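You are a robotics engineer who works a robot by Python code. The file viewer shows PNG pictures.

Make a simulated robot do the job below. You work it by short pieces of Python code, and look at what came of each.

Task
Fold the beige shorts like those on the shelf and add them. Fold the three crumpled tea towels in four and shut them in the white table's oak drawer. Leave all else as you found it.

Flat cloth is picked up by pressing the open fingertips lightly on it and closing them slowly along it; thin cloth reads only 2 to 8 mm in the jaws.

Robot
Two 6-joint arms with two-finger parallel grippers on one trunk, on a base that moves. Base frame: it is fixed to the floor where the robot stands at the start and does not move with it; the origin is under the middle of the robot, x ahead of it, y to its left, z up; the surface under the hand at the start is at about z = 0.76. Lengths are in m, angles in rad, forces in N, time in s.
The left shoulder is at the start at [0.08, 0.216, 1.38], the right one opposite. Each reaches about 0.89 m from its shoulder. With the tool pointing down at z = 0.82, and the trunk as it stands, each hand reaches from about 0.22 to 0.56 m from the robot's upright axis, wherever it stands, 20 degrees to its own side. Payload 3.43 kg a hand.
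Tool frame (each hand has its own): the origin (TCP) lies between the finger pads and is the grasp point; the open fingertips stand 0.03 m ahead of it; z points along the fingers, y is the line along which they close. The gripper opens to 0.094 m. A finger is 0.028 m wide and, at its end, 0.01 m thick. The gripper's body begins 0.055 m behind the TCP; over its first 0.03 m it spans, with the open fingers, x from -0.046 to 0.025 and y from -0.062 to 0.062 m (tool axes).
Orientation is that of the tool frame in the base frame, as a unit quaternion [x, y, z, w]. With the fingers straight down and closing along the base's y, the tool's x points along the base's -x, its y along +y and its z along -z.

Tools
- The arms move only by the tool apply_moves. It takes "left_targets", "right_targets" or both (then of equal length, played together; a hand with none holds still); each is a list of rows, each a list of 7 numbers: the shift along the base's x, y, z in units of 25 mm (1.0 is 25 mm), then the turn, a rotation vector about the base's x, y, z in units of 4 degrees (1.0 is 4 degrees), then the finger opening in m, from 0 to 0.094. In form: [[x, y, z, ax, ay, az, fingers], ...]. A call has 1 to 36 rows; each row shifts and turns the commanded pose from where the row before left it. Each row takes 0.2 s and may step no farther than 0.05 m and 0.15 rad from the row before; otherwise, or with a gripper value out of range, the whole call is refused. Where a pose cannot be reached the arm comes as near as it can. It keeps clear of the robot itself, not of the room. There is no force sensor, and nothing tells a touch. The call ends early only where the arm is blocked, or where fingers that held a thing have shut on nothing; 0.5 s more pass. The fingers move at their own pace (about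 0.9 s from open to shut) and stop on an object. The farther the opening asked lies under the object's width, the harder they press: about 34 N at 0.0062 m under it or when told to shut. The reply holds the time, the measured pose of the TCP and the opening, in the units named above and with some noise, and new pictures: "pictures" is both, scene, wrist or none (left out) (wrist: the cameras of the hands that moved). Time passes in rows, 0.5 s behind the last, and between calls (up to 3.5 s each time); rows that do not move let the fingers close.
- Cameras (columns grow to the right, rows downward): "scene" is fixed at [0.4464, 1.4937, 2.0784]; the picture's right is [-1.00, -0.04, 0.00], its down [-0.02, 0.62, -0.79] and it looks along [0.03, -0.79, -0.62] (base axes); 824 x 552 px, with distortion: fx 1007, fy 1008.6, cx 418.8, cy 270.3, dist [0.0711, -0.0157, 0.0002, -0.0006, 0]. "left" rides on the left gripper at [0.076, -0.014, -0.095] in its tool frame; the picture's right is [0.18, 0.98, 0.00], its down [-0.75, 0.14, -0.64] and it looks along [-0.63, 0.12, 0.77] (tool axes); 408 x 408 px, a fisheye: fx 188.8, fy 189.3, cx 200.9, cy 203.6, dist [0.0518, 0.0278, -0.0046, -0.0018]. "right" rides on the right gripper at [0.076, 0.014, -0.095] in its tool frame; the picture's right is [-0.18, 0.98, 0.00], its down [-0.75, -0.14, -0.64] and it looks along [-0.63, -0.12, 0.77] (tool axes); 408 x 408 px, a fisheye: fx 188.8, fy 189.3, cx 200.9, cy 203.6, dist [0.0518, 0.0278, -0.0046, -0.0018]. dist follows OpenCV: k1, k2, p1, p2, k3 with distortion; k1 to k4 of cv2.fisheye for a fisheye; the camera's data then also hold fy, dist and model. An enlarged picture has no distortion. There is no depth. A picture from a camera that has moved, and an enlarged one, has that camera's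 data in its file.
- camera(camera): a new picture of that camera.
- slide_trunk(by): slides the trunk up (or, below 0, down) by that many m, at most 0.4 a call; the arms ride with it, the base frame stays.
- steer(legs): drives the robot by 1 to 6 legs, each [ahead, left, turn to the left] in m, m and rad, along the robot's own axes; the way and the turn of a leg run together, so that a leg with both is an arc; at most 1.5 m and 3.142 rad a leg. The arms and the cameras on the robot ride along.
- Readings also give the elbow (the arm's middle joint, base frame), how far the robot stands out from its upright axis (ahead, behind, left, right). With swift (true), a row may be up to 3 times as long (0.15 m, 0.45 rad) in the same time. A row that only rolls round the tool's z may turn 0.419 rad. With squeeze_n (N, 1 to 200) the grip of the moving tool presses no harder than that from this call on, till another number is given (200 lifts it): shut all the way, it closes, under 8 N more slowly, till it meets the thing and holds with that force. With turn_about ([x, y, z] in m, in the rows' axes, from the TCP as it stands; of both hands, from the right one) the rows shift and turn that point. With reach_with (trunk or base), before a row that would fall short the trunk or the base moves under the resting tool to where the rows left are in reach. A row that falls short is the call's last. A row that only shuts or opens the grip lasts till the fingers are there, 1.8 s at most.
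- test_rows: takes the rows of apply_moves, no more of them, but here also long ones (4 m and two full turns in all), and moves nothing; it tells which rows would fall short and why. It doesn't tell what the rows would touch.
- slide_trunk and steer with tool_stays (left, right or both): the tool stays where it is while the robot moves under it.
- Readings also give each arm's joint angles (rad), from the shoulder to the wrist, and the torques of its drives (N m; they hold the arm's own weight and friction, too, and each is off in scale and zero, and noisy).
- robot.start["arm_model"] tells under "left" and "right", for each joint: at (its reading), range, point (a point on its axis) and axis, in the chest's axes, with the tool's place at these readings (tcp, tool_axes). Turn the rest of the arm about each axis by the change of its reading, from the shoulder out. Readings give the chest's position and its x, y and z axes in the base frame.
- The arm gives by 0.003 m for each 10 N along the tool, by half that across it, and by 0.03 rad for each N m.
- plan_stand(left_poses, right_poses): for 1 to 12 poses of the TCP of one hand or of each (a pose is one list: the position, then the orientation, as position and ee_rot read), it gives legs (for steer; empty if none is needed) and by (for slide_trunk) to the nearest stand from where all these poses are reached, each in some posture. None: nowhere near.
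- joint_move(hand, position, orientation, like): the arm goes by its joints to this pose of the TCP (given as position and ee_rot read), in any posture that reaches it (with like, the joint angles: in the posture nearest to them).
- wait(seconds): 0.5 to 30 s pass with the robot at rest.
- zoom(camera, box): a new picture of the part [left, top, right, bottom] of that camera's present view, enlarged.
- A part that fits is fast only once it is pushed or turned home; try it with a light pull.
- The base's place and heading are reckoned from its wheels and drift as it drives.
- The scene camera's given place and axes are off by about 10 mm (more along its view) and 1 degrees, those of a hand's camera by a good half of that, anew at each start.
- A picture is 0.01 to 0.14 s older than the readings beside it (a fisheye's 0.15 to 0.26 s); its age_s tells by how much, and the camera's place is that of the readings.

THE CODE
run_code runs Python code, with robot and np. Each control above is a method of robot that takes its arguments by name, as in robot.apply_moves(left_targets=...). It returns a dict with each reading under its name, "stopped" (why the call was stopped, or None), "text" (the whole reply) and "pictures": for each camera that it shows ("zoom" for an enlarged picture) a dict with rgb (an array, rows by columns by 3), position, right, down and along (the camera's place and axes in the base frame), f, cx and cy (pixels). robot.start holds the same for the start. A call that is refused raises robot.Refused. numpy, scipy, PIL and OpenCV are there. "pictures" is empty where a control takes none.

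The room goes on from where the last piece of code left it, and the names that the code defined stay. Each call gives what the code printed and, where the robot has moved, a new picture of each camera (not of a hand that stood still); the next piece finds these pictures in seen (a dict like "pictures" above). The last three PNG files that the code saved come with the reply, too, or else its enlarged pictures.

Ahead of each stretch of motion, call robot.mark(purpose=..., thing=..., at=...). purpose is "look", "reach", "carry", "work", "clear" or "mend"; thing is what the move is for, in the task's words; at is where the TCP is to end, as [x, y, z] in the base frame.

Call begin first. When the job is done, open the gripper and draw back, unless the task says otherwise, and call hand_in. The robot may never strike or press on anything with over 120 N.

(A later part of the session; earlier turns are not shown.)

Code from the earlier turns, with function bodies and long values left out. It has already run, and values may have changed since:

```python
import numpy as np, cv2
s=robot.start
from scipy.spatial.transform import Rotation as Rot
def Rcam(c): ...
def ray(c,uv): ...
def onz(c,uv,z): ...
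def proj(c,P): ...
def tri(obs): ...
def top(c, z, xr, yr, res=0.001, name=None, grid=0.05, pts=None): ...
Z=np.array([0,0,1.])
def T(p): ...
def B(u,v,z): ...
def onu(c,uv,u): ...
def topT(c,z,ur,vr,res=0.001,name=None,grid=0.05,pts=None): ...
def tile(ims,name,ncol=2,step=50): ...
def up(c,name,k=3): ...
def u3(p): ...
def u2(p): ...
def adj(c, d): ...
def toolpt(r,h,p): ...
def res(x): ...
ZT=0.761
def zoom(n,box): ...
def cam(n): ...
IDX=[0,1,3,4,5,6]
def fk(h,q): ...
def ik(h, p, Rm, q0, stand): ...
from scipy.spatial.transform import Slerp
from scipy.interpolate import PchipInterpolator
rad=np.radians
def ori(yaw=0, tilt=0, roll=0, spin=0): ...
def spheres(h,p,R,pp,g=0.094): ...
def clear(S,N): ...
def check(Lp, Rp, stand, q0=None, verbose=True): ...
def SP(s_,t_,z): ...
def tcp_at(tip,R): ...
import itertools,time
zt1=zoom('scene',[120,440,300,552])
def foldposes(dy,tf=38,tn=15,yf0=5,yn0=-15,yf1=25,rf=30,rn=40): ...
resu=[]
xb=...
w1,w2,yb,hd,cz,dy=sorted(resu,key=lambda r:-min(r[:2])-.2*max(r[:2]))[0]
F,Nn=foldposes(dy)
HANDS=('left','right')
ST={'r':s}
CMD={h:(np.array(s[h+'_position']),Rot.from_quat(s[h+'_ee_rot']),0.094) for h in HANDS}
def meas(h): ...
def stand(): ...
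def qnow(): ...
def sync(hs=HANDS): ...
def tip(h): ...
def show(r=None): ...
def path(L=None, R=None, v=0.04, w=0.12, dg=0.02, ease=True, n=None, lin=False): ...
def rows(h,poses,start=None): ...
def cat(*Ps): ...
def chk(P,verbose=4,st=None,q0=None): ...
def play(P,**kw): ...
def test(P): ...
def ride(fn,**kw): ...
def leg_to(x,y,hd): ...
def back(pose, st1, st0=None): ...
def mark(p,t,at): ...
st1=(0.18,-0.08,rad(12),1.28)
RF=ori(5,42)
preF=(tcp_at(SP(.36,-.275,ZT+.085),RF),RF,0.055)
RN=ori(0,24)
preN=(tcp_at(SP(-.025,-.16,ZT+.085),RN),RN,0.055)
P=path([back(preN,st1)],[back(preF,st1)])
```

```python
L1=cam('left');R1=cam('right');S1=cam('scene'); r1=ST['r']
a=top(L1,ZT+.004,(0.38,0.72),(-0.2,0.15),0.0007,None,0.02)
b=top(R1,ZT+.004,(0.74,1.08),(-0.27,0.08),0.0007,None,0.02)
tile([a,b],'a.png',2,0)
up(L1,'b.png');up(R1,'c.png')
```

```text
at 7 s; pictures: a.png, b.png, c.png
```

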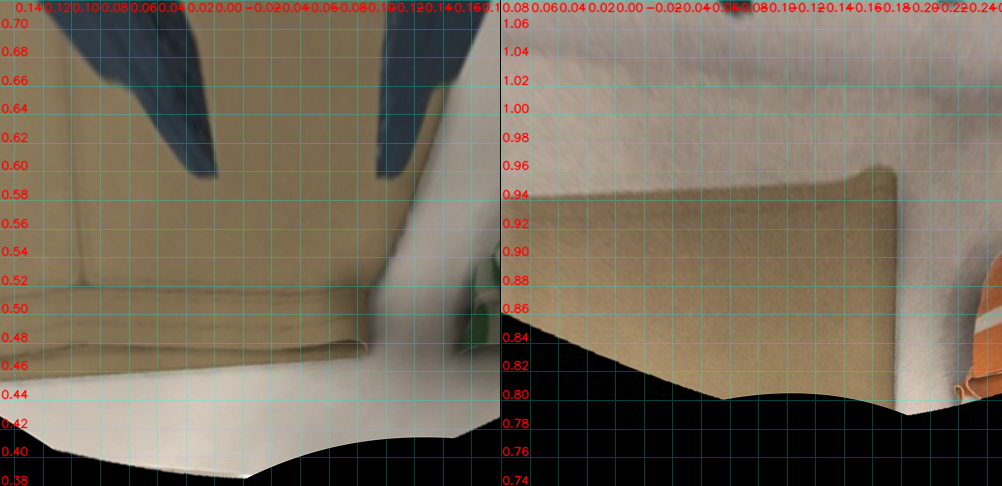

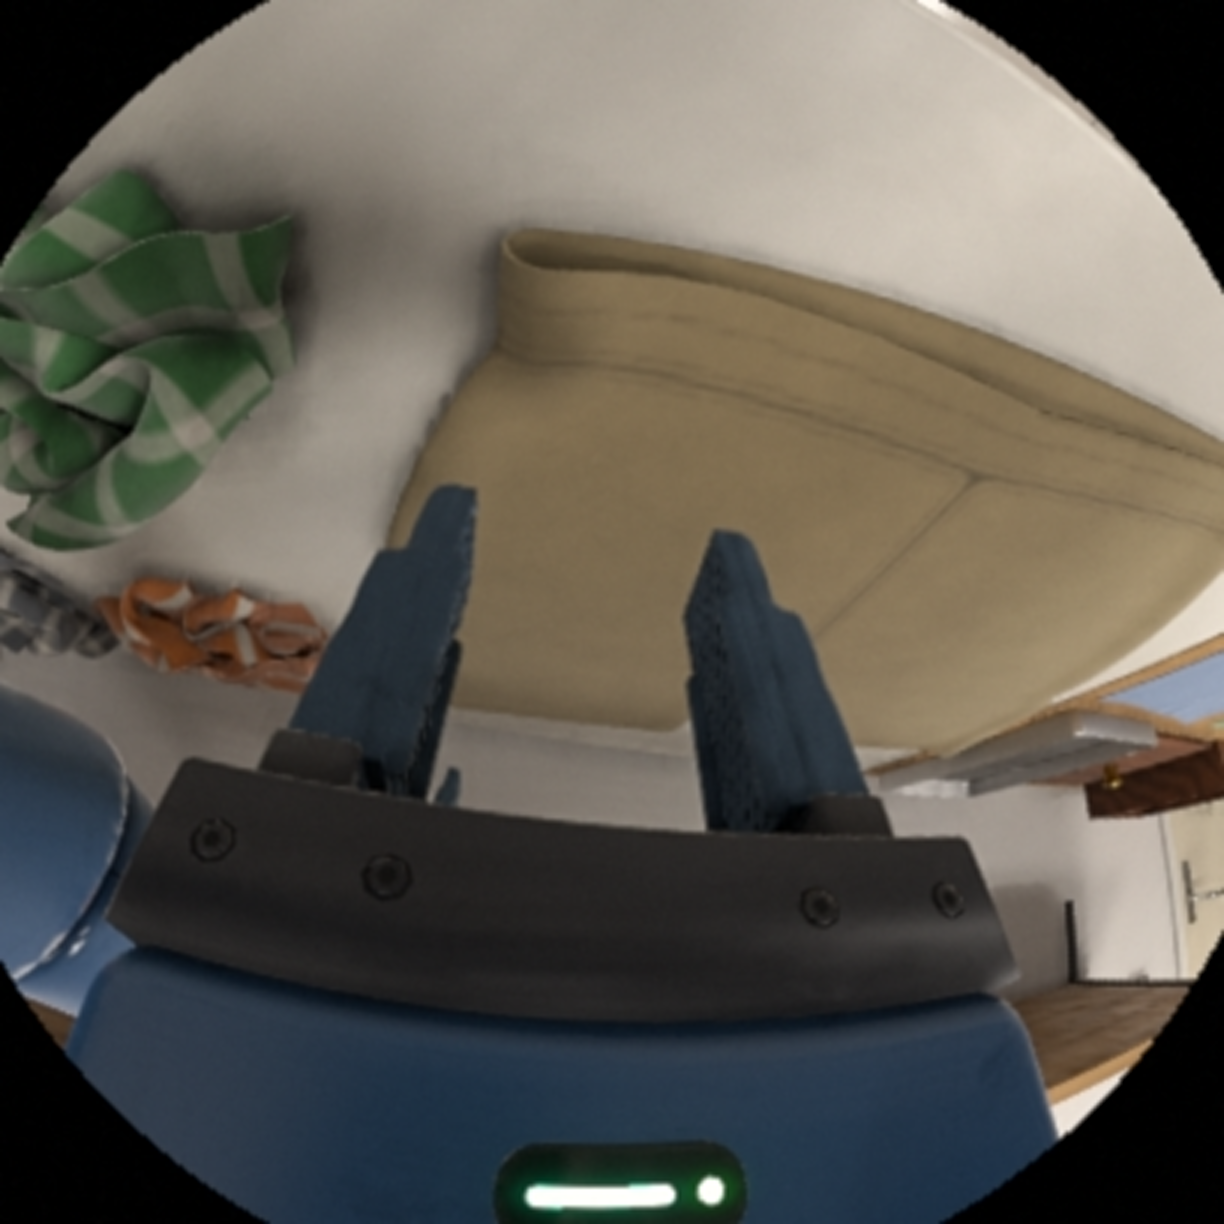

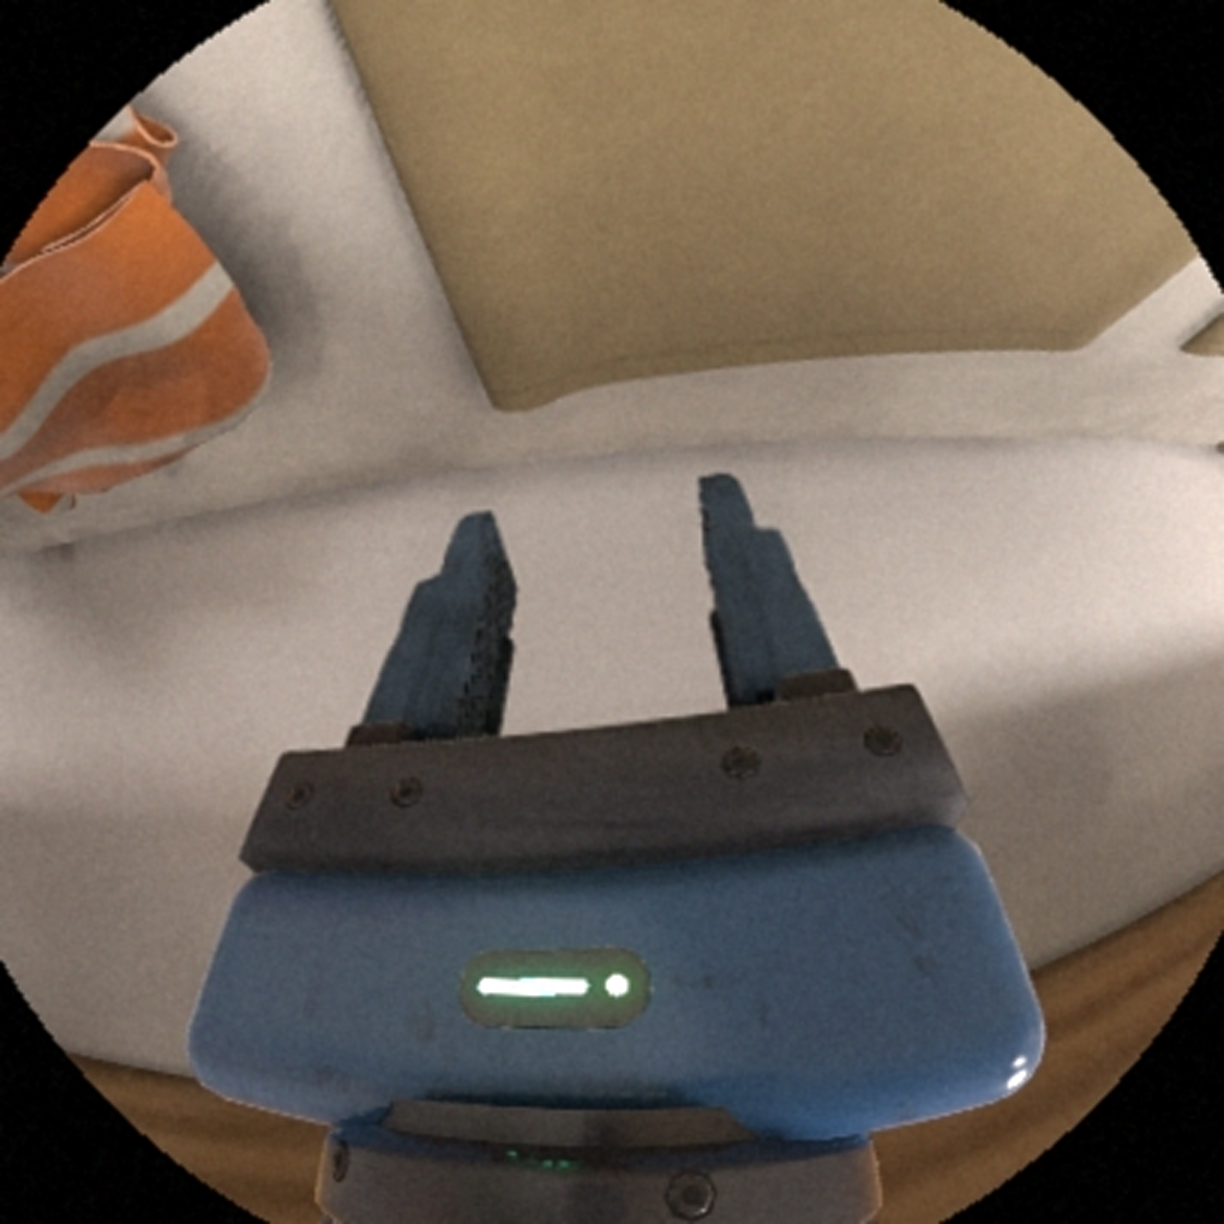

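```python
def touch(xy,R,z):
    # TCP such that the lowest line of the fingertips lies at height z, with its middle over xy
    c=[R.apply([sx*.013,0,.03]) for sx in (-1,1)]; lo=min(c,key=lambda a:a[2]); dz=abs(c[0][2]-c[1][2])
    k=min(1,dz/.008); m=(c[0]+c[1])/2; off=m+(lo-m)*k*0.7
    return np.array([xy[0]-off[0],xy[1]-off[1],z-lo[2]])
def jac_force(h,r,r0):
    # force on the tool, from the change of the torques between two readings at near poses
    q=np.array(r[h+'_joint angles']); p0,R0_,_=fk(h,q); J=[]
    for i in IDX:
        dq=q.copy(); dq[i]+=1e-5; J.append((fk(h,dq)[0]-p0)/1e-5)
    d=(np.array(r[h+'_joint torques'])-np.array(r0[h+'_joint torques']))[IDX]
    return -np.linalg.lstsq(np.array(J),d,rcond=None)[0]
RF=ori(3,40);RN=ori(2,22)
gF=touch((0.917,-0.140),RF,ZT+.002); gN=touch((0.497,-0.064),RN,ZT+.002)
P=path([(gN+Z*.012,RN,.046),(gN,RN,.046)],[(gF+Z*.012,RF,.046),(gF,RF,.046)],v=[.03,.006]); chk(P,3)
mark('reach','beige shorts',gF)
play(P); show(); print(gN,gF)
```

```text
0 l e0.000 q[-1.04 -0.1   2.21 -0.31 -1.8   0.72] dq0.05 m0.20 (0.115, 'table', 'finger') | r e0.000 q[-0.03  0.31  1.57 -0.11 -1.16  0.16] dq0.07 m0.84 (0.06, 'shelf', 'fore') | arms 0.051 body/upper
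 3 l e0.000 q[-1.02 -0.15  2.07 -0.28 -1.66  0.78] dq0.02 m0.35 (0.058, 'table', 'finger') | r e0.000 q[-0.05  0.37  1.32 -0.16 -1.01  0.25] dq0.03 m1.00 (0.045, 'table', 'cam') | arms 0.061 body/upper
 5 l e0.000 q[-1.02 -0.15  2.05 -0.28 -1.64  0.78] dq0.00 m0.37 (0.053, 'table', 'finger') | r e0.000 q[-0.05  0.37  1.3  -0.16 -0.99  0.25] dq0.00 m1.02 (0.04, 'table', 'cam') | arms 0.064 body/upper
rows 6 worst 0.03
t 8.7 stopped None stand [ 0.1809 -0.0811  0.212   1.2802]
left p [ 0.4936 -0.064   0.7966] T [ 0.4972 -0.0238  0.7966] err [-0.6  0.1  0.9] rot [-0.1 -0.2 -0. ] g 0.0464 q [-1.02 -0.15  2.06 -0.29 -1.64  0.78] tq [ 0.63  3.92  7.49 -0.15  0.03  0.09]
right p [ 0.904  -0.1405  0.795 ] T [ 0.9124 -0.0668  0.795 ] err [-0.7  0.1  0.7] rot [-0.  -0.2 -0.2] g 0.046 q [-0.06  0.37  1.31 -0.17 -0.99  0.26] tq [ 0.29 14.88  8.04 -0.07  0.76 -0.04]
[ 0.4942 -0.0641  0.7957] [ 0.9047 -0.1406  0.7943]
at 9 s; pictures: scene, right, left
```

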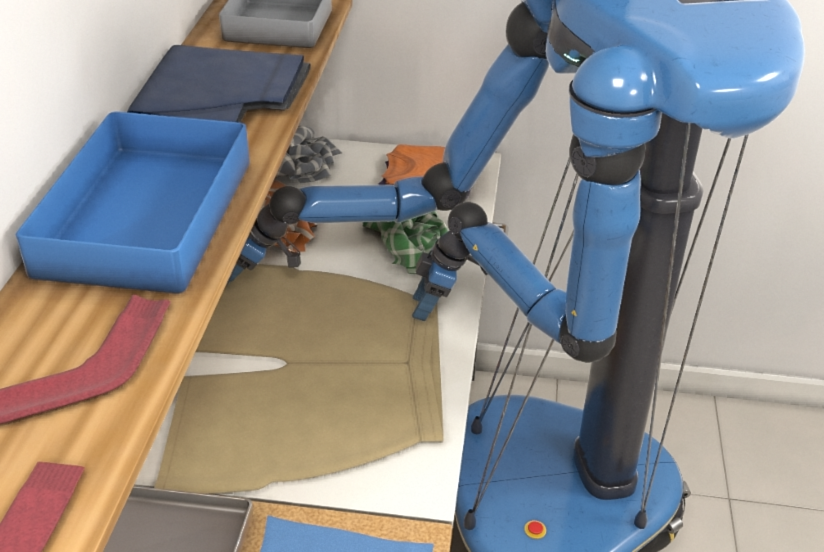

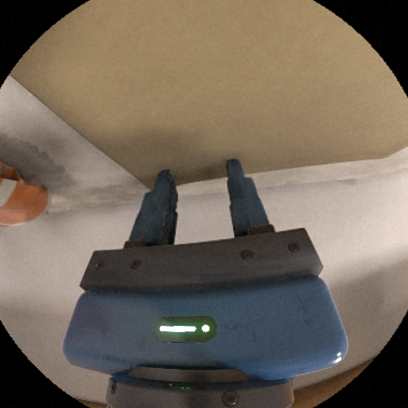

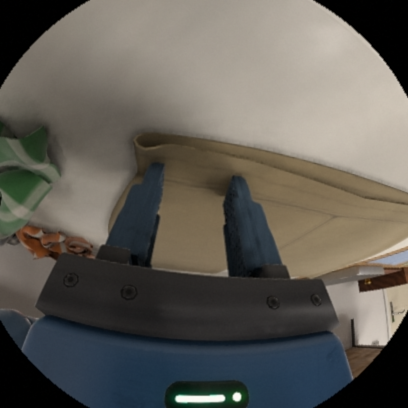

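```python
r2=ST['r']
a=zoom('left',[120,110,280,230]);b=zoom('right',[120,120,280,240]);c=zoom('scene',[380,250,470,340])
tile([a,b],'a.png',2,0); tile([c],'b.png',1,0)
print(jac_force('left',r2,r1),jac_force('right',r2,r1))
```

```text
[ 1.7459 -1.1058  0.6434] [-0.0866  0.1407 -0.8438]
at 9 s; pictures: a.png, b.png
```

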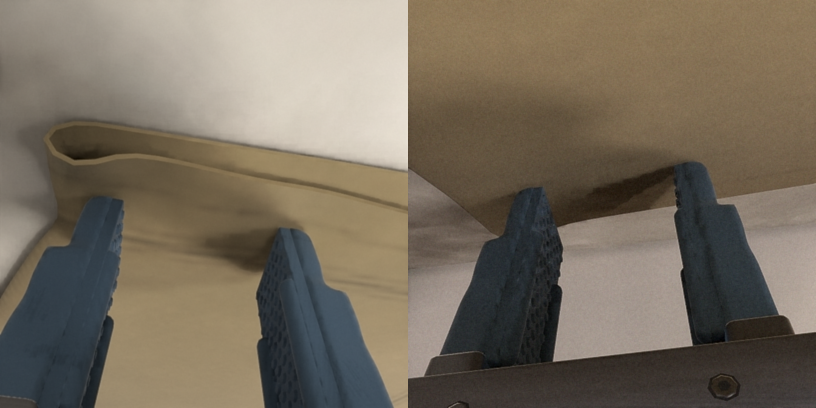

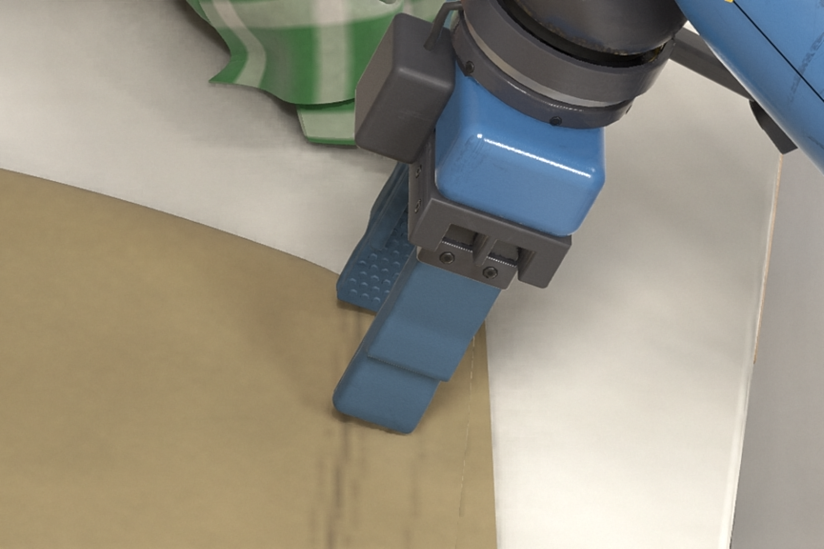

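```python
P=path([(gN-Z*.003,RN,.046)],[(gF-Z*.003,RF,.046)],n=1)
play(P); show(); r3=ST['r']
print(jac_force('left',r3,r2),jac_force('right',r3,r2))
```

```text
t 9.1 stopped None stand [ 0.1809 -0.0811  0.212   1.2803]
left p [ 0.4935 -0.0641  0.7962] T [ 0.4971 -0.0239  0.7962] err [-0.7 -0.   3.5] rot [-0.  -0.3 -0. ] g 0.0464 q [-1.02 -0.15  2.06 -0.29 -1.64  0.78] tq [-0.04  2.37  5.34  0.12  0.02  0.17]
right p [ 0.9039 -0.1404  0.7942] T [ 0.9123 -0.0667  0.7942] err [-0.8  0.2  2.9] rot [-0.  -0.4 -0.2] g 0.046 q [-0.06  0.37  1.3  -0.17 -0.98  0.26] tq [-0.02 13.59  6.11  0.04  0.31 -0.01]
[0.303  1.7533 6.2691] [-3.848  -0.4782  5.4218]
at 9 s; pictures: scene
```

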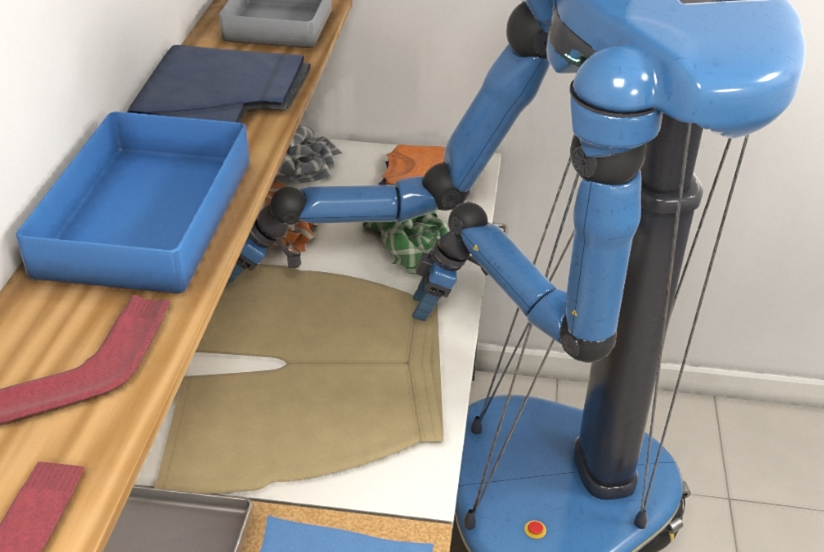

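```python
def shut(hs,gs=(.038,.030,.022,.014,0)):
    return {h:[(CMD[h][0],CMD[h][1],g) for g in gs] for h in hs}
mark('work','beige shorts',CMD['right'][0])
play(shut(HANDS)); show()
a=zoom('left',[120,110,280,230]);b=zoom('right',[120,120,280,240]);c=zoom('scene',[380,250,470,340])
tile([a,b],'a.png',2,0); tile([c],'b.png',1,0)
```

```text
t 16.8 stopped None stand [ 0.1809 -0.0811  0.212   1.2802]
left p [ 0.494  -0.064   0.7965] T [ 0.4976 -0.0237  0.7965] err [-0.2  0.1  3.8] rot [-0.2 -0.2 -0.2] g 0.0069 q [-1.02 -0.15  2.06 -0.28 -1.64  0.78] tq [ 0.43  2.09  4.87  0.15 -0.53  0.13]
right p [ 0.9032 -0.1396  0.7941] T [ 0.9115 -0.0659  0.7941] err [-1.5  1.   2.8] rot [ 0.2 -0.5 -0.1] g 0.0061 q [-0.06  0.36  1.31 -0.17 -0.98  0.26] tq [ 0.87 13.76  6.46 -0.08  0.33 -0.07]
at 17 s; pictures: scene, right, left, a.png, b.png
```

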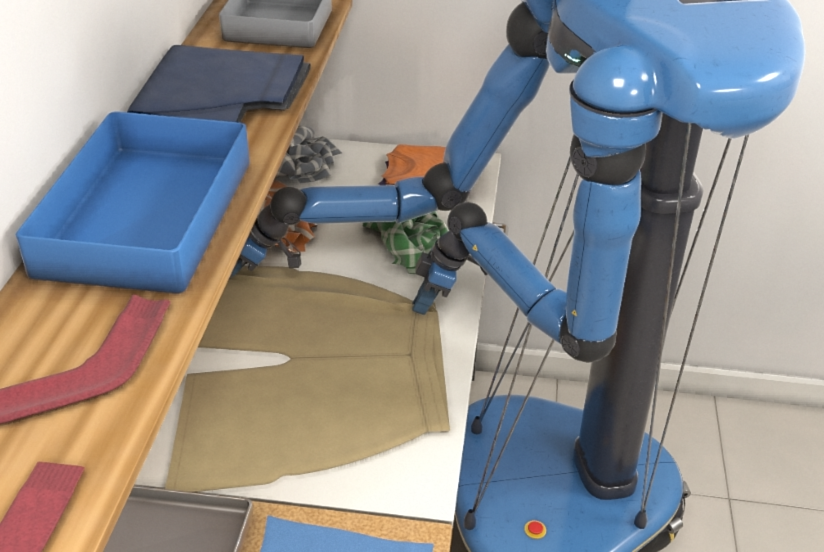

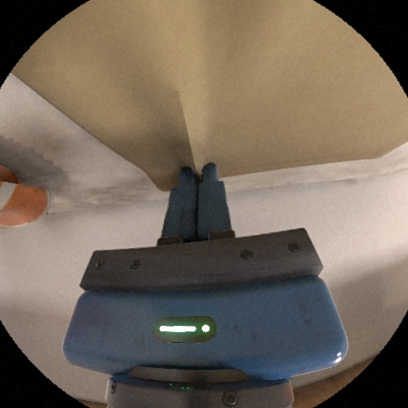

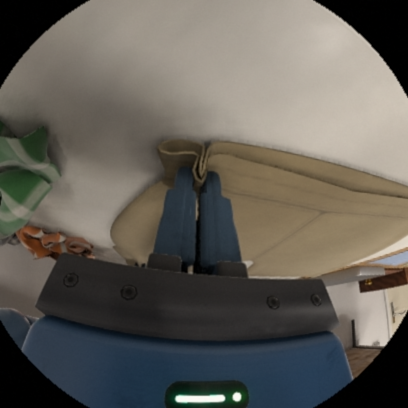

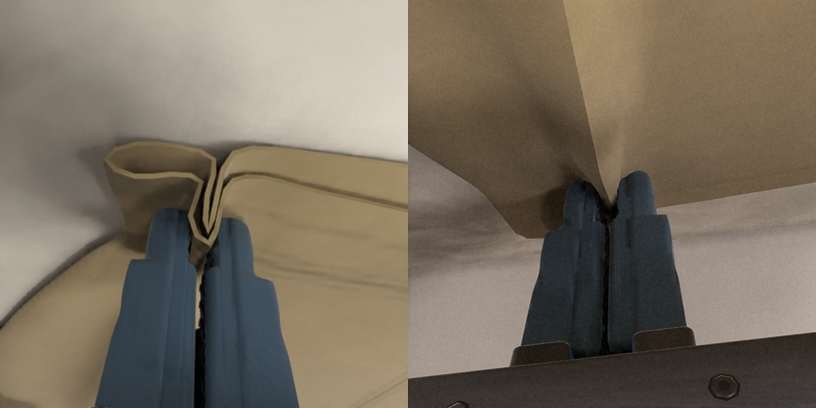

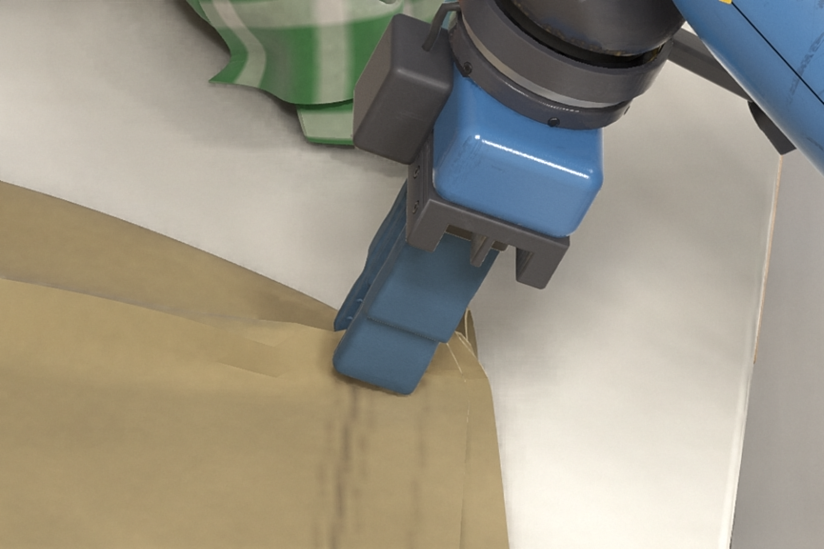

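```python
zs2=zoom('scene',[110,230,510,552]); L2=cam('left'); R2=cam('right')
top(zs2,ZT+.004,(0.38,1.0),(-0.25,0.5),0.0008,'a.png',0.05,pts=[tip('left'),tip('right')])
a=top(L2,ZT+.004,(0.38,0.78),(-0.15,0.3),0.0008,None,0.05)
b=top(R2,ZT+.004,(0.7,1.1),(-0.25,0.2),0.0008,None,0.05)
tile([a,b],'b.png',2,0)
print(tip('left'),tip('right'))
```

```text
[ 0.5053 -0.0638  0.7687] [ 0.9227 -0.1386  0.7713]
at 17 s; pictures: a.png, b.png
```

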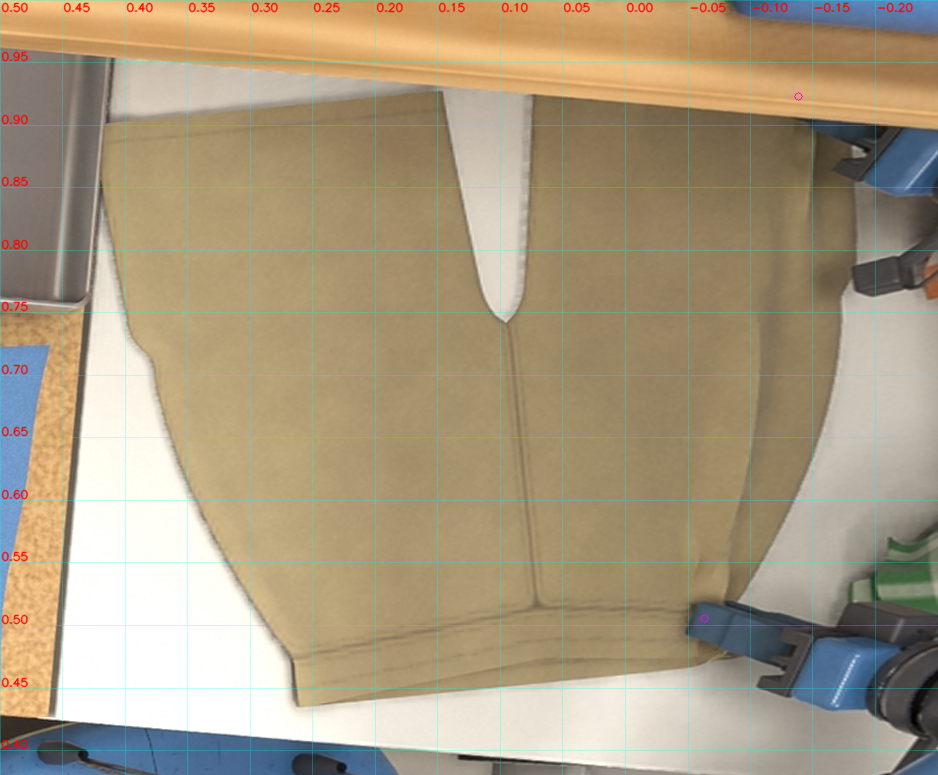

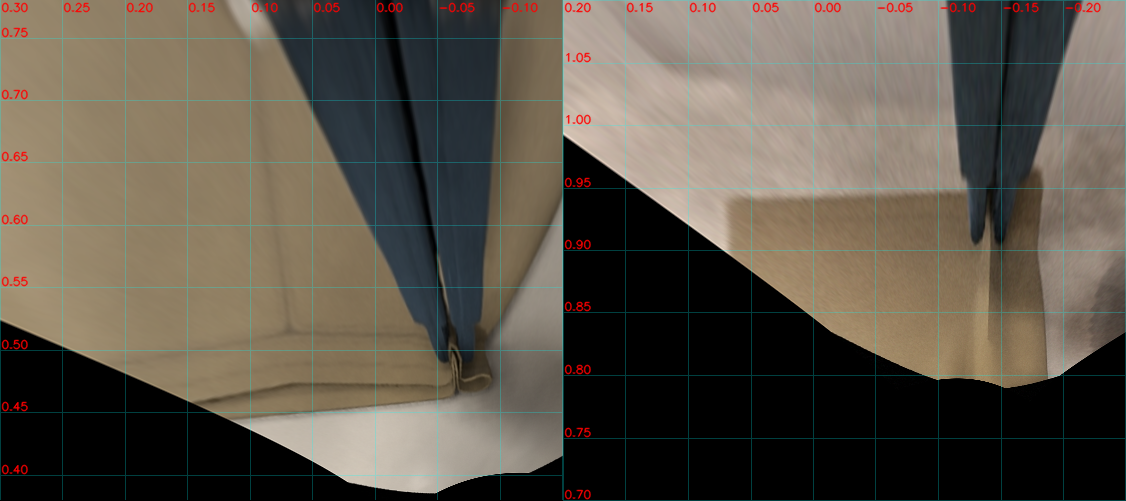

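```python
sa=rad(6.5); E1=np.array([np.cos(sa),np.sin(sa),0]);E2=np.array([-np.sin(sa),np.cos(sa),0]); SO=np.array([0.515,0.068,0])
def wp(tp,R,g=0): return (tcp_at(tp,R),R,g)
dy=0.22
A_N=[wp(SP(-.025,-.125,ZT+.035),ori(3,22,5)),wp(SP(-.025,-.11,ZT+.07),ori(4,22,15))]
A_F=[wp(SP(.382,-.215,ZT+.075),ori(6,42,3)),wp(SP(.385,-.115,ZT+.12),ori(14,45,12))]
PA=path(A_N,A_F,v=.025); w,q=chk(PA,2); test(PA)
st=stand(); st2=(st[0]+E2[0]*dy,st[1]+E2[1]*dy,st[2],st[3])
sv=dict(CMD)
for h in HANDS: CMD[h]=(PA[h][-1][0]+E2*dy,PA[h][-1][1],0)
C_N=[wp(SP(-.025,.120,ZT+.05),ori(5,20,28)),wp(SP(-.025,.130,ZT+.022),ori(6,18,40))]
C_F=[wp(SP(.383,.195,ZT+.095),ori(20,44,22)),wp(SP(.382,.243,ZT+.04),ori(24,42,28))]
PC=path(C_N,C_F,v=.025); chk(PC,2,st2,q)
CMD.update(sv)
```

```text
0 l e0.000 q[-1.01 -0.15  2.06 -0.28 -1.63  0.78] dq0.00 m0.37 (0.054, 'table', 'finger') | r e0.000 q[-0.06  0.37  1.32 -0.17 -1.01  0.26] dq0.02 m1.00 (0.046, 'table', 'cam') | arms 0.063 body/upper
 2 l e0.000 q[-0.99 -0.17  2.13 -0.24 -1.65  0.75] dq0.04 m0.36 (0.07, 'table', 'finger') | r e0.000 q[-0.1   0.38  1.42 -0.21 -1.11  0.27] dq0.05 m0.90 (0.074, 'shelf', 'fore') | arms 0.055 body/upper
 4 l e0.000 q[-0.95 -0.19  2.2  -0.19 -1.65  0.72] dq0.03 m0.36 (0.086, 'table', 'finger') | r e0.000 q[-0.17  0.4   1.47 -0.27 -1.17  0.3 ] dq0.04 m0.84 (0.049, 'shelf', 'fore') | arms 0.049 body/upper
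 6 l e0.000 q[-0.89 -0.22  2.26 -0.11 -1.64  0.67] dq0.04 m0.30 (0.1, 'table', 'finger') | r e0.000 q[-0.25  0.43  1.46 -0.35 -1.21  0.35] dq0.04 m0.80 (0.032, 'shelf', 'fore') | arms 0.043 body/upper
 8 l e0.000 q[-0.82 -0.24  2.32 -0.04 -1.62  0.62] dq0.04 m0.25 (0.111, 'table', 'finger') | r e0.000 q[-0.34  0.49  1.41 -0.44 -1.22  0.41] dq0.04 m0.79 (0.024, 'shelf', 'fore') | arms 0.035 body/upper
 9 l e0.000 q[-0.81 -0.25  2.33 -0.02 -1.62  0.61] dq0.02 m0.24 (0.114, 'table', 'finger') | r e0.000 q[-0.36  0.5   1.39 -0.46 -1.22  0.42] dq0.02 m0.79 (0.024, 'shelf', 'fore') | arms 0.034 body/upper
rows 10 worst 0.024
every row is in reach
 0 l e0.000 q[-0.79 -0.26  2.33  0.01 -1.6   0.6 ] dq0.03 m0.24 (0.112, 'table', 'finger') | r e0.000 q[-0.38  0.51  1.36 -0.49 -1.22  0.44] dq0.03 m0.79 (0.045, 'shelf', 'fore') | arms 0.033 body/upper
 2 l e0.000 q[-0.69 -0.31  2.32  0.14 -1.51  0.51] dq0.08 m0.25 (0.104, 'table', 'finger') | r e0.000 q[-0.47  0.59  1.2  -0.59 -1.21  0.55] dq0.09 m0.80 (0.06, 'shelf', 'fore') | arms 0.033 body/upper
 4 l e0.000 q[-0.57 -0.35  2.28  0.3  -1.42  0.39] dq0.08 m0.28 (0.091, 'table', 'finger') | r e0.000 q[-0.54  0.68  0.98 -0.7  -1.17  0.67] dq0.12 m0.83 (0.082, 'shelf', 'fore') | arms 0.047 body/upper
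 6 l e0.000 q[-0.42 -0.38  2.21  0.5  -1.36  0.22] dq0.10 m0.36 (0.065, 'table', 'body') | r e0.000 q[-0.59  0.83  0.6  -0.82 -1.07  0.86] dq0.22 m0.57 (0.068, 'tray', 'body') | arms 0.091 body/upper
 8 l e0.000 q[-0.33 -0.38  2.14  0.63 -1.34  0.1 ] dq0.04 m0.42 (0.046, 'table', 'body') | r e0.018 q[-0.62  1.02  0.13 -0.96 -0.93  1.1 ] dq0.01 m0.09 (0.036, 'tray', 'body') | arms 0.107 flange/fore
rows 9 worst -0.053
at 17 s; pictures: scene
```

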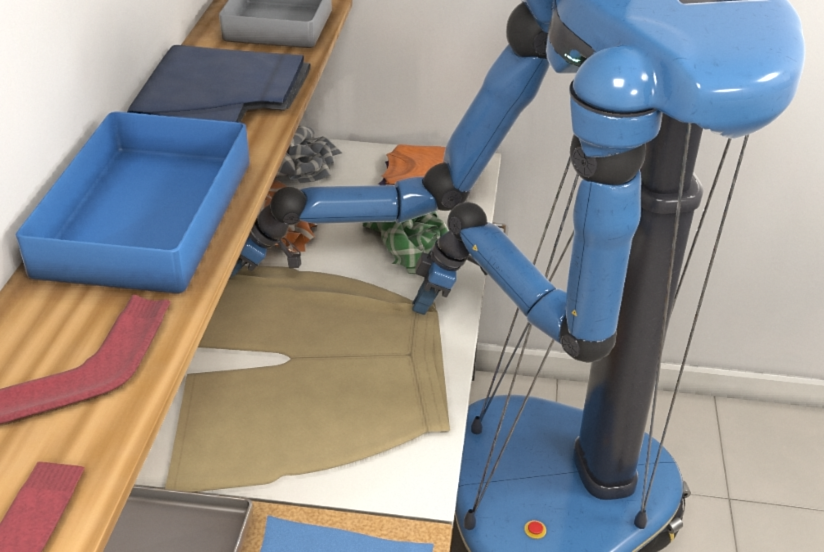

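```python
dy=0.235
A_N=[wp(SP(-.025,-.127,ZT+.03),ori(3,22,5)),wp(SP(-.025,-.118,ZT+.056),ori(4,22,18))]
A_F=[wp(SP(.382,-.215,ZT+.075),ori(6,42,3)),wp(SP(.385,-.12,ZT+.115),ori(14,45,10))]
PA=path(A_N,A_F,v=.025); w,q=chk(PA,9)
st=stand(); st2=(st[0]+E2[0]*dy,st[1]+E2[1]*dy,st[2],st[3])
sv=dict(CMD)
for h in HANDS: CMD[h]=(PA[h][-1][0]+E2*dy,PA[h][-1][1],0)
C_N=[wp(SP(-.025,.123,ZT+.042),ori(5,20,28)),wp(SP(-.025,.130,ZT+.022),ori(6,18,40))]
C_F=[wp(SP(.383,.195,ZT+.095),ori(20,44,15)),wp(SP(.382,.243,ZT+.04),ori(26,42,20))]
PC=path(C_N,C_F,v=.025); w2,_=chk(PC,3,st2,q)
CMD.update(sv)
if w>0.015 and w2>0.015:
    mark('work','beige shorts',C_F[-1][0])
    play(PA); show()
    if not ST['r']['stopped']:
        ride(robot.steer,legs=[leg_to(*st2[:3])]); show()
```

```text
0 l e0.000 q[-1.01 -0.15  2.06 -0.28 -1.63  0.78] dq0.01 m0.37 (0.053, 'table', 'finger') | r e0.000 q[-0.06  0.37  1.32 -0.17 -1.01  0.26] dq0.03 m1.00 (0.047, 'table', 'cam') | arms 0.063 body/upper
 8 l e0.000 q[-0.79 -0.27  2.29  0.03 -1.52  0.59] dq0.03 m0.28 (0.099, 'table', 'finger') | r e0.000 q[-0.34  0.48  1.41 -0.41 -1.2   0.39] dq0.02 m0.81 (0.028, 'shelf', 'fore') | arms 0.042 body/upper
rows 9 worst 0.028
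 0 l e0.000 q[-0.77 -0.28  2.29  0.06 -1.51  0.58] dq0.03 m0.28 (0.098, 'table', 'finger') | r e0.000 q[-0.36  0.49  1.39 -0.43 -1.2   0.4 ] dq0.02 m0.81 (0.048, 'shelf', 'fore') | arms 0.041 body/upper
 3 l e0.000 q[-0.63 -0.33  2.25  0.27 -1.4   0.44] dq0.08 m0.31 (0.084, 'table', 'finger') | r e0.000 q[-0.47  0.58  1.17 -0.53 -1.15  0.51] dq0.08 m0.86 (0.071, 'shelf', 'fore') | arms 0.046 body/upper
 6 l e0.000 q[-0.43 -0.37  2.16  0.56 -1.31  0.19] dq0.09 m0.41 (0.051, 'table', 'body') | r e0.000 q[-0.54  0.71  0.81 -0.65 -1.    0.66] dq0.14 m0.77 (0.06, 'tray', 'body') | arms 0.081 body/upper
 7 l e0.000 q[-0.4  -0.37  2.14  0.6  -1.3   0.15] dq0.04 m0.43 (0.046, 'table', 'body') | r e0.000 q[-0.55  0.74  0.73 -0.68 -0.97  0.7 ] dq0.08 m0.69 (0.049, 'tray', 'body') | arms 0.090 body/fore
rows 8 worst 0.04
t 19.1 stopped None stand [ 0.1809 -0.0811  0.212   1.2801]
left p [ 0.4923 -0.0432  0.8437] T [ 0.4942 -0.0031  0.8437] err [0.1 0.4 0.2] rot [-0.1 -0.  -0. ] g 0.005 q [-0.79 -0.28  2.29  0.03 -1.52  0.59] tq [0.8  2.72 8.79 0.2  0.73 0.15]
right p [ 0.8891 -0.0072  0.8972] T [0.8868 0.0649 0.8972] err [-0.5  0.4  0.3] rot [-0.  -0.2 -0. ] g 0.0061 q [-0.34  0.48  1.41 -0.42 -1.2   0.39] tq [ 0.3  17.05  8.27 -0.26  0.79 -0.12]
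t 21.3 stopped None stand [0.1518 0.1553 0.215  1.2801]
left p [0.4647 0.1936 0.8436] T [0.4475 0.2306 0.8436] err [0. 0. 0.] rot [0. 0. 0.] g 0.005 q [-0.79 -0.28  2.29  0.03 -1.52  0.59] tq [ 0.    2.86  8.51 -0.05  0.46  0.12]
right p [0.8615 0.2293 0.8972] T [0.8401 0.2984 0.8972] err [0. 0. 0.] rot [0. 0. 0.] g 0.0061 q [-0.34  0.48  1.41 -0.42 -1.2   0.39] tq [ 0.13 17.39  8.49 -0.21  0.97 -0.12]
at 22 s; pictures: scene, right, left
```

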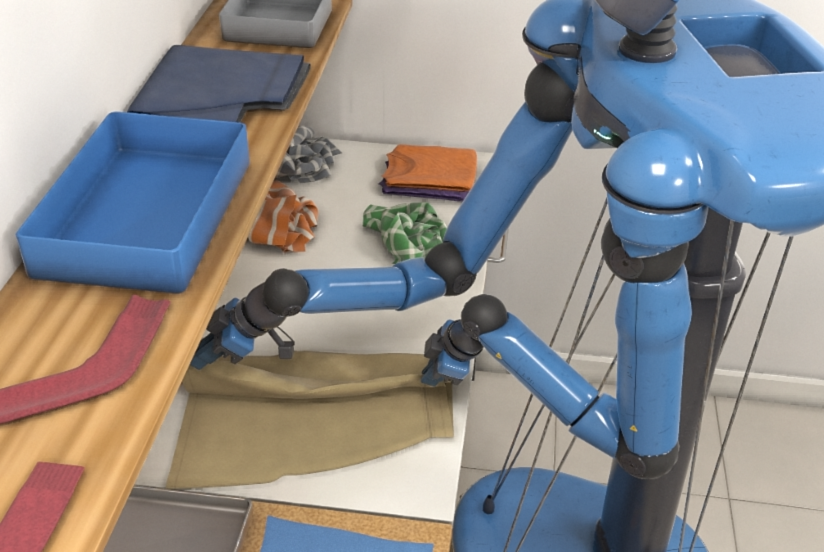

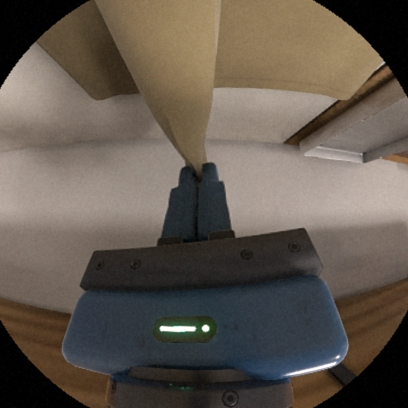

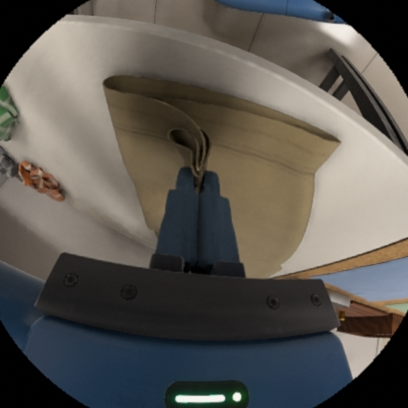

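```python
zs3=zoom('scene',[140,300,500,540]); L3=cam('left'); R3=cam('right')
a=top(zs3,ZT+.004,(0.38,1.0),(0,0.5),0.0012,None,0.05,pts=[tip('left'),tip('right')])
b=top(L3,ZT+.004,(0.38,1.0),(0,0.5),0.0012,None,0.05)
c=top(R3,ZT+.004,(0.38,1.0),(0,0.5),0.0012,None,0.05)
tile([a,b,c],'b.png',3,0); tile([zs3],'a.png',1)
print('waist left',onz(L3,(340,143),ZT+.004),'fold',onz(L3,(104,80),ZT+.004),'hem outer',onz(R3,(341,100),ZT+.008))
zh=zoom('scene',[460,200,540,290]);tile([zh],'c.png',1)
```

```text
waist left [[0.4282 0.2769 0.765 ]] fold [[0.4441 0.0733 0.765 ]] hem outer [[0.901  0.4094 0.769 ]]
at 22 s; pictures: b.png, a.png, c.png
```

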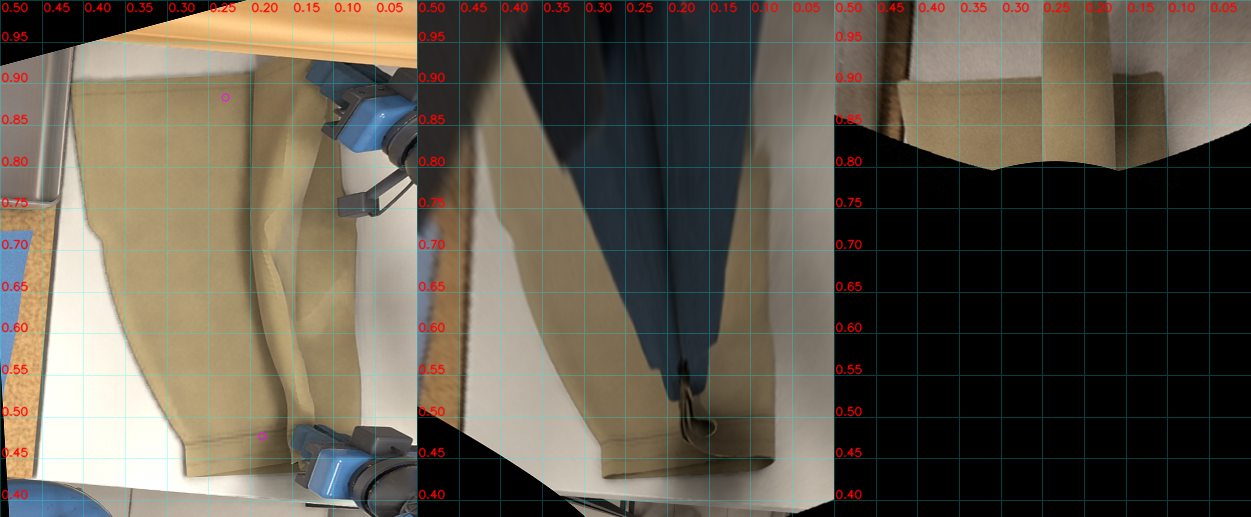

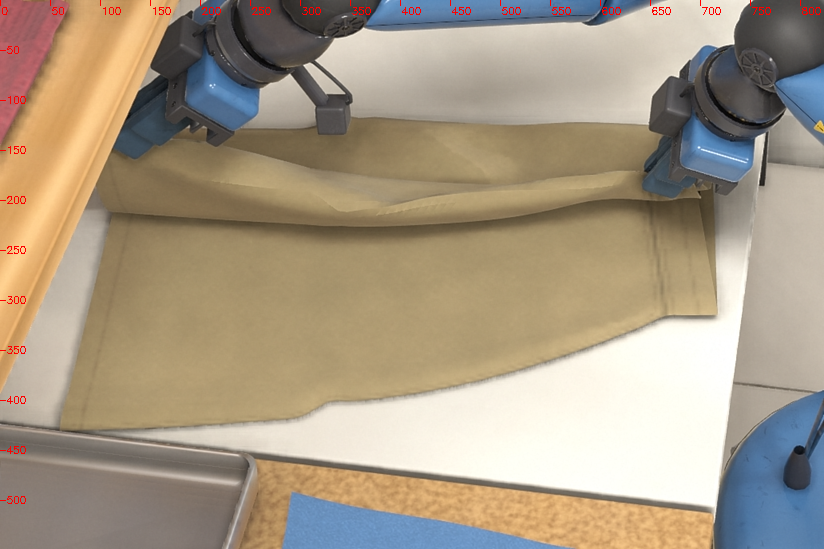

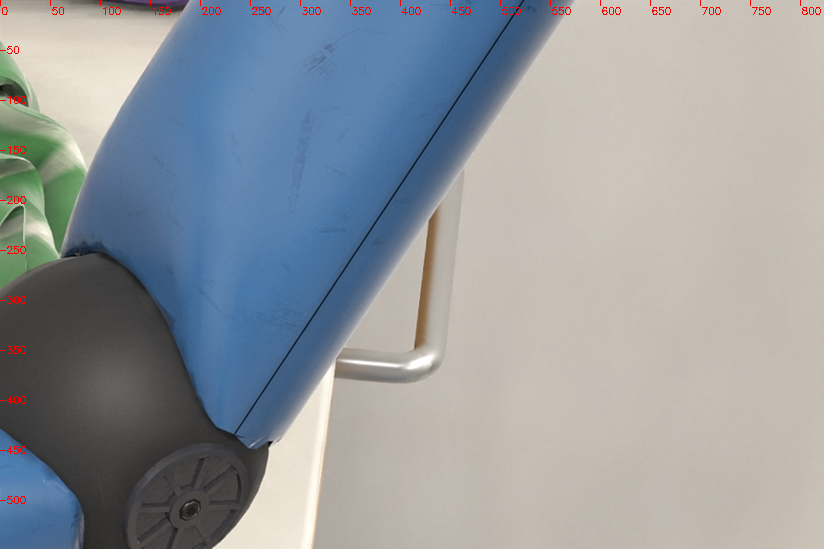

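```python
C_N=[wp([.474,.202,ZT+.047],ori(5,20,34)),wp([.471,.211,ZT+.033],ori(6,18,50))]
C_F=[wp([.874,.305,ZT+.095],ori(20,44,16)),wp([.868,.352,ZT+.04],ori(26,42,22))]
PC=path(C_N,C_F,v=.025); w2,_=chk(PC,3); test(PC)
if w2>0.012:
    play(PC); show()
    zs4=zoom('scene',[140,300,500,540]);tile([zs4],'a.png',1)
```

```text
0 l e0.000 q[-0.75 -0.28  2.29  0.08 -1.5   0.56] dq0.05 m0.28 (0.098, 'table', 'finger') | r e0.000 q[-0.35  0.49  1.38 -0.43 -1.19  0.41] dq0.03 m0.81 (0.049, 'shelf', 'fore') | arms 0.044 body/upper
 3 l e0.000 q[-0.48 -0.36  2.25  0.44 -1.38  0.28] dq0.13 m0.31 (0.081, 'table', 'body') | r e0.000 q[-0.47  0.59  1.15 -0.55 -1.15  0.52] dq0.09 m0.86 (0.073, 'shelf', 'fore') | arms 0.065 body/upper
 6 l e0.000 q[-0.23 -0.38  2.11  0.81 -1.38 -0.03] dq0.11 m0.45 (0.046, 'table', 'body') | r e0.000 q[-0.54  0.73  0.77 -0.69 -1.    0.7 ] dq0.15 m0.73 (0.057, 'tray', 'body') | arms 0.098 body/fore
 7 l e0.000 q[-0.21 -0.37  2.09  0.86 -1.39 -0.07] dq0.05 m0.48 (0.04, 'table', 'body') | r e0.000 q[-0.55  0.76  0.68 -0.72 -0.97  0.74] dq0.09 m0.64 (0.047, 'tray', 'body') | arms 0.104 body/fore
rows 8 worst 0.04
every row is in reach
t 24.5 stopped None stand [0.1518 0.1554 0.215  1.2801]
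left p [0.4633 0.2355 0.8125] T [0.4427 0.2723 0.8125] err [0.6 2.3 0.2] rot [-0.2 -0.2  0.1] g 0.005 q [-0.2  -0.38  2.09  0.86 -1.39 -0.08] tq [-0.63  1.26  8.5   0.74 -0.16  0.11]
right p [0.8463 0.356  0.8216] T [0.8147 0.4234 0.8216] err [-0.   2.1 -0.1] rot [-0.   0.3  0. ] g 0.0038 q [-0.55  0.76  0.68 -0.72 -0.98  0.74] tq [ 0.59 21.84  7.91 -0.71  0.86 -0.06]
at 25 s; pictures: scene, right, left, a.png
```

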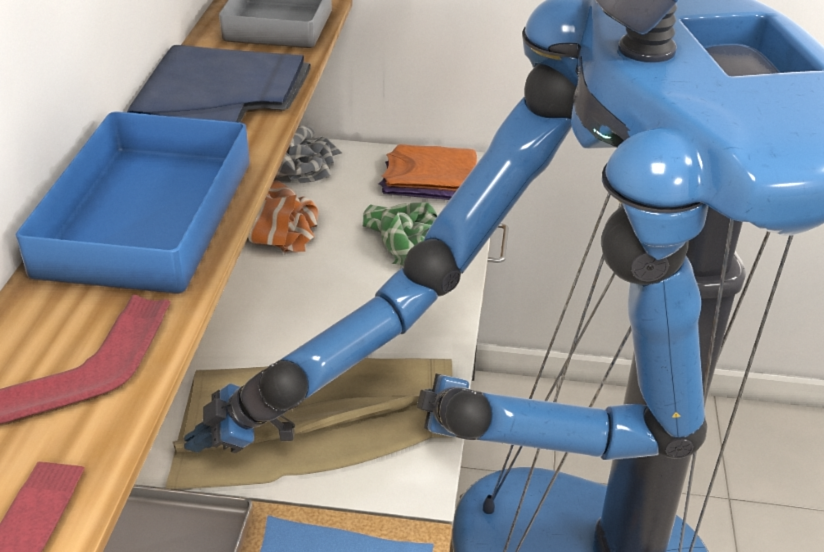

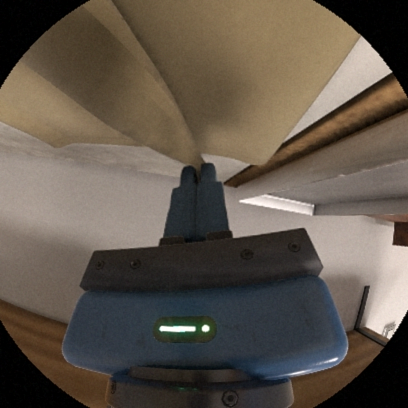

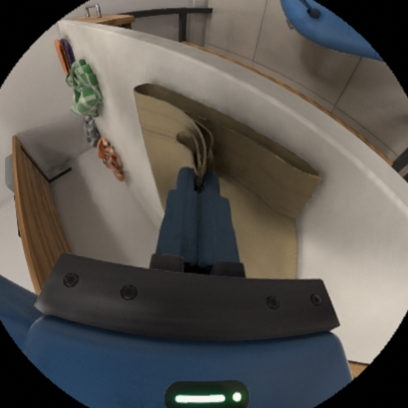

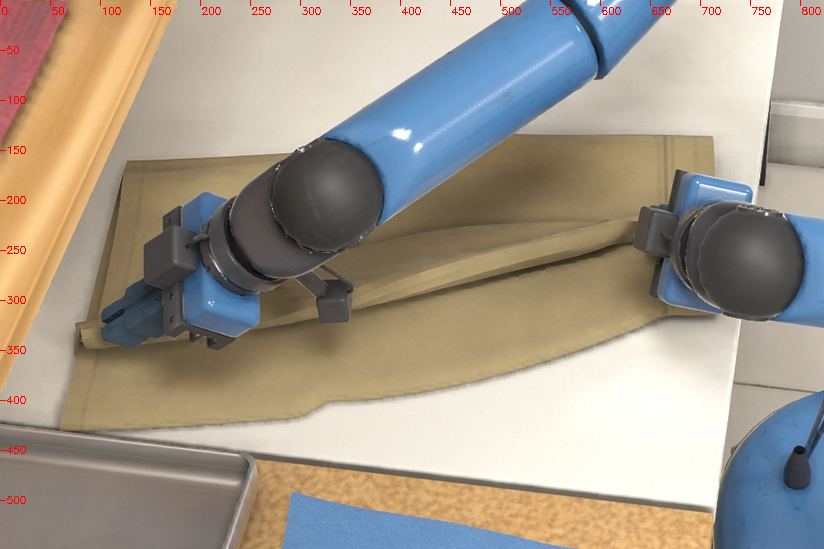

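```python
sync()
mark('clear','beige shorts',CMD['right'][0]+Z*.04)
pl,Rl,_=CMD['left'];pr,Rr,_=CMD['right']
P=path([(pl+[0,.003,.004],Rl,.035),(pl+[-.005,.03,.045],ori(6,18,30),.05)],[(pr+[0,.003,.004],Rr,.035),(pr+[-.02,.012,.045],ori(22,42,14),.05)],v=.02,dg=.012)
chk(P,3); play(P); show()
zs4=zoom('scene',[140,300,500,540]);tile([zs4],'a.png',1)
```

```text
0 l e0.000 q[-0.19 -0.37  2.08  0.86 -1.39 -0.08] dq0.01 m0.48 (0.04, 'table', 'body') | r e0.000 q[-0.55  0.77  0.66 -0.72 -0.97  0.74] dq0.02 m0.62 (0.046, 'tray', 'body') | arms 0.107 body/fore
 3 l e0.000 q[-0.18 -0.37  2.1   0.86 -1.41 -0.08] dq0.01 m0.47 (0.044, 'table', 'body') | r e0.000 q[-0.55  0.78  0.66 -0.72 -0.98  0.74] dq0.00 m0.62 (0.037, 'tray', 'finger') | arms 0.106 body/fore
 6 l e0.000 q[-0.3  -0.37  2.33  0.5  -1.54  0.19] dq0.11 m0.24 (0.092, 'table', 'finger') | r e0.000 q[-0.56  0.68  0.96 -0.57 -1.1   0.6 ] dq0.10 m0.91 (0.054, 'tray', 'finger') | arms 0.070 body/fore
 7 l e0.000 q[-0.32 -0.36  2.36  0.45 -1.58  0.22] dq0.05 m0.20 (0.1, 'table', 'finger') | r e0.000 q[-0.56  0.67  1.   -0.55 -1.13  0.59] dq0.04 m0.88 (0.06, 'tray', 'finger') | arms 0.065 body/fore
rows 8 worst 0.031
t 27.6 stopped None stand [0.1518 0.1555 0.215  1.2801]
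left p [0.4575 0.2659 0.8577] T [0.4344 0.3021 0.8577] err [-0.8  0.4  0.2] rot [0.1 0.3 0.2] g 0.0483 q [-0.32 -0.37  2.37  0.44 -1.58  0.23] tq [0.75 1.56 8.32 0.35 0.59 0.08]
right p [0.8263 0.368  0.8666] T [0.7937 0.4338 0.8666] err [0. 0. 0.] rot [-0.2 -0.3 -0.2] g 0.0506 q [-0.57  0.66  1.02 -0.56 -1.13  0.59] tq [ 0.31 19.95  7.72 -0.46  0.56 -0.03]
at 28 s; pictures: scene, right, left, a.png
```

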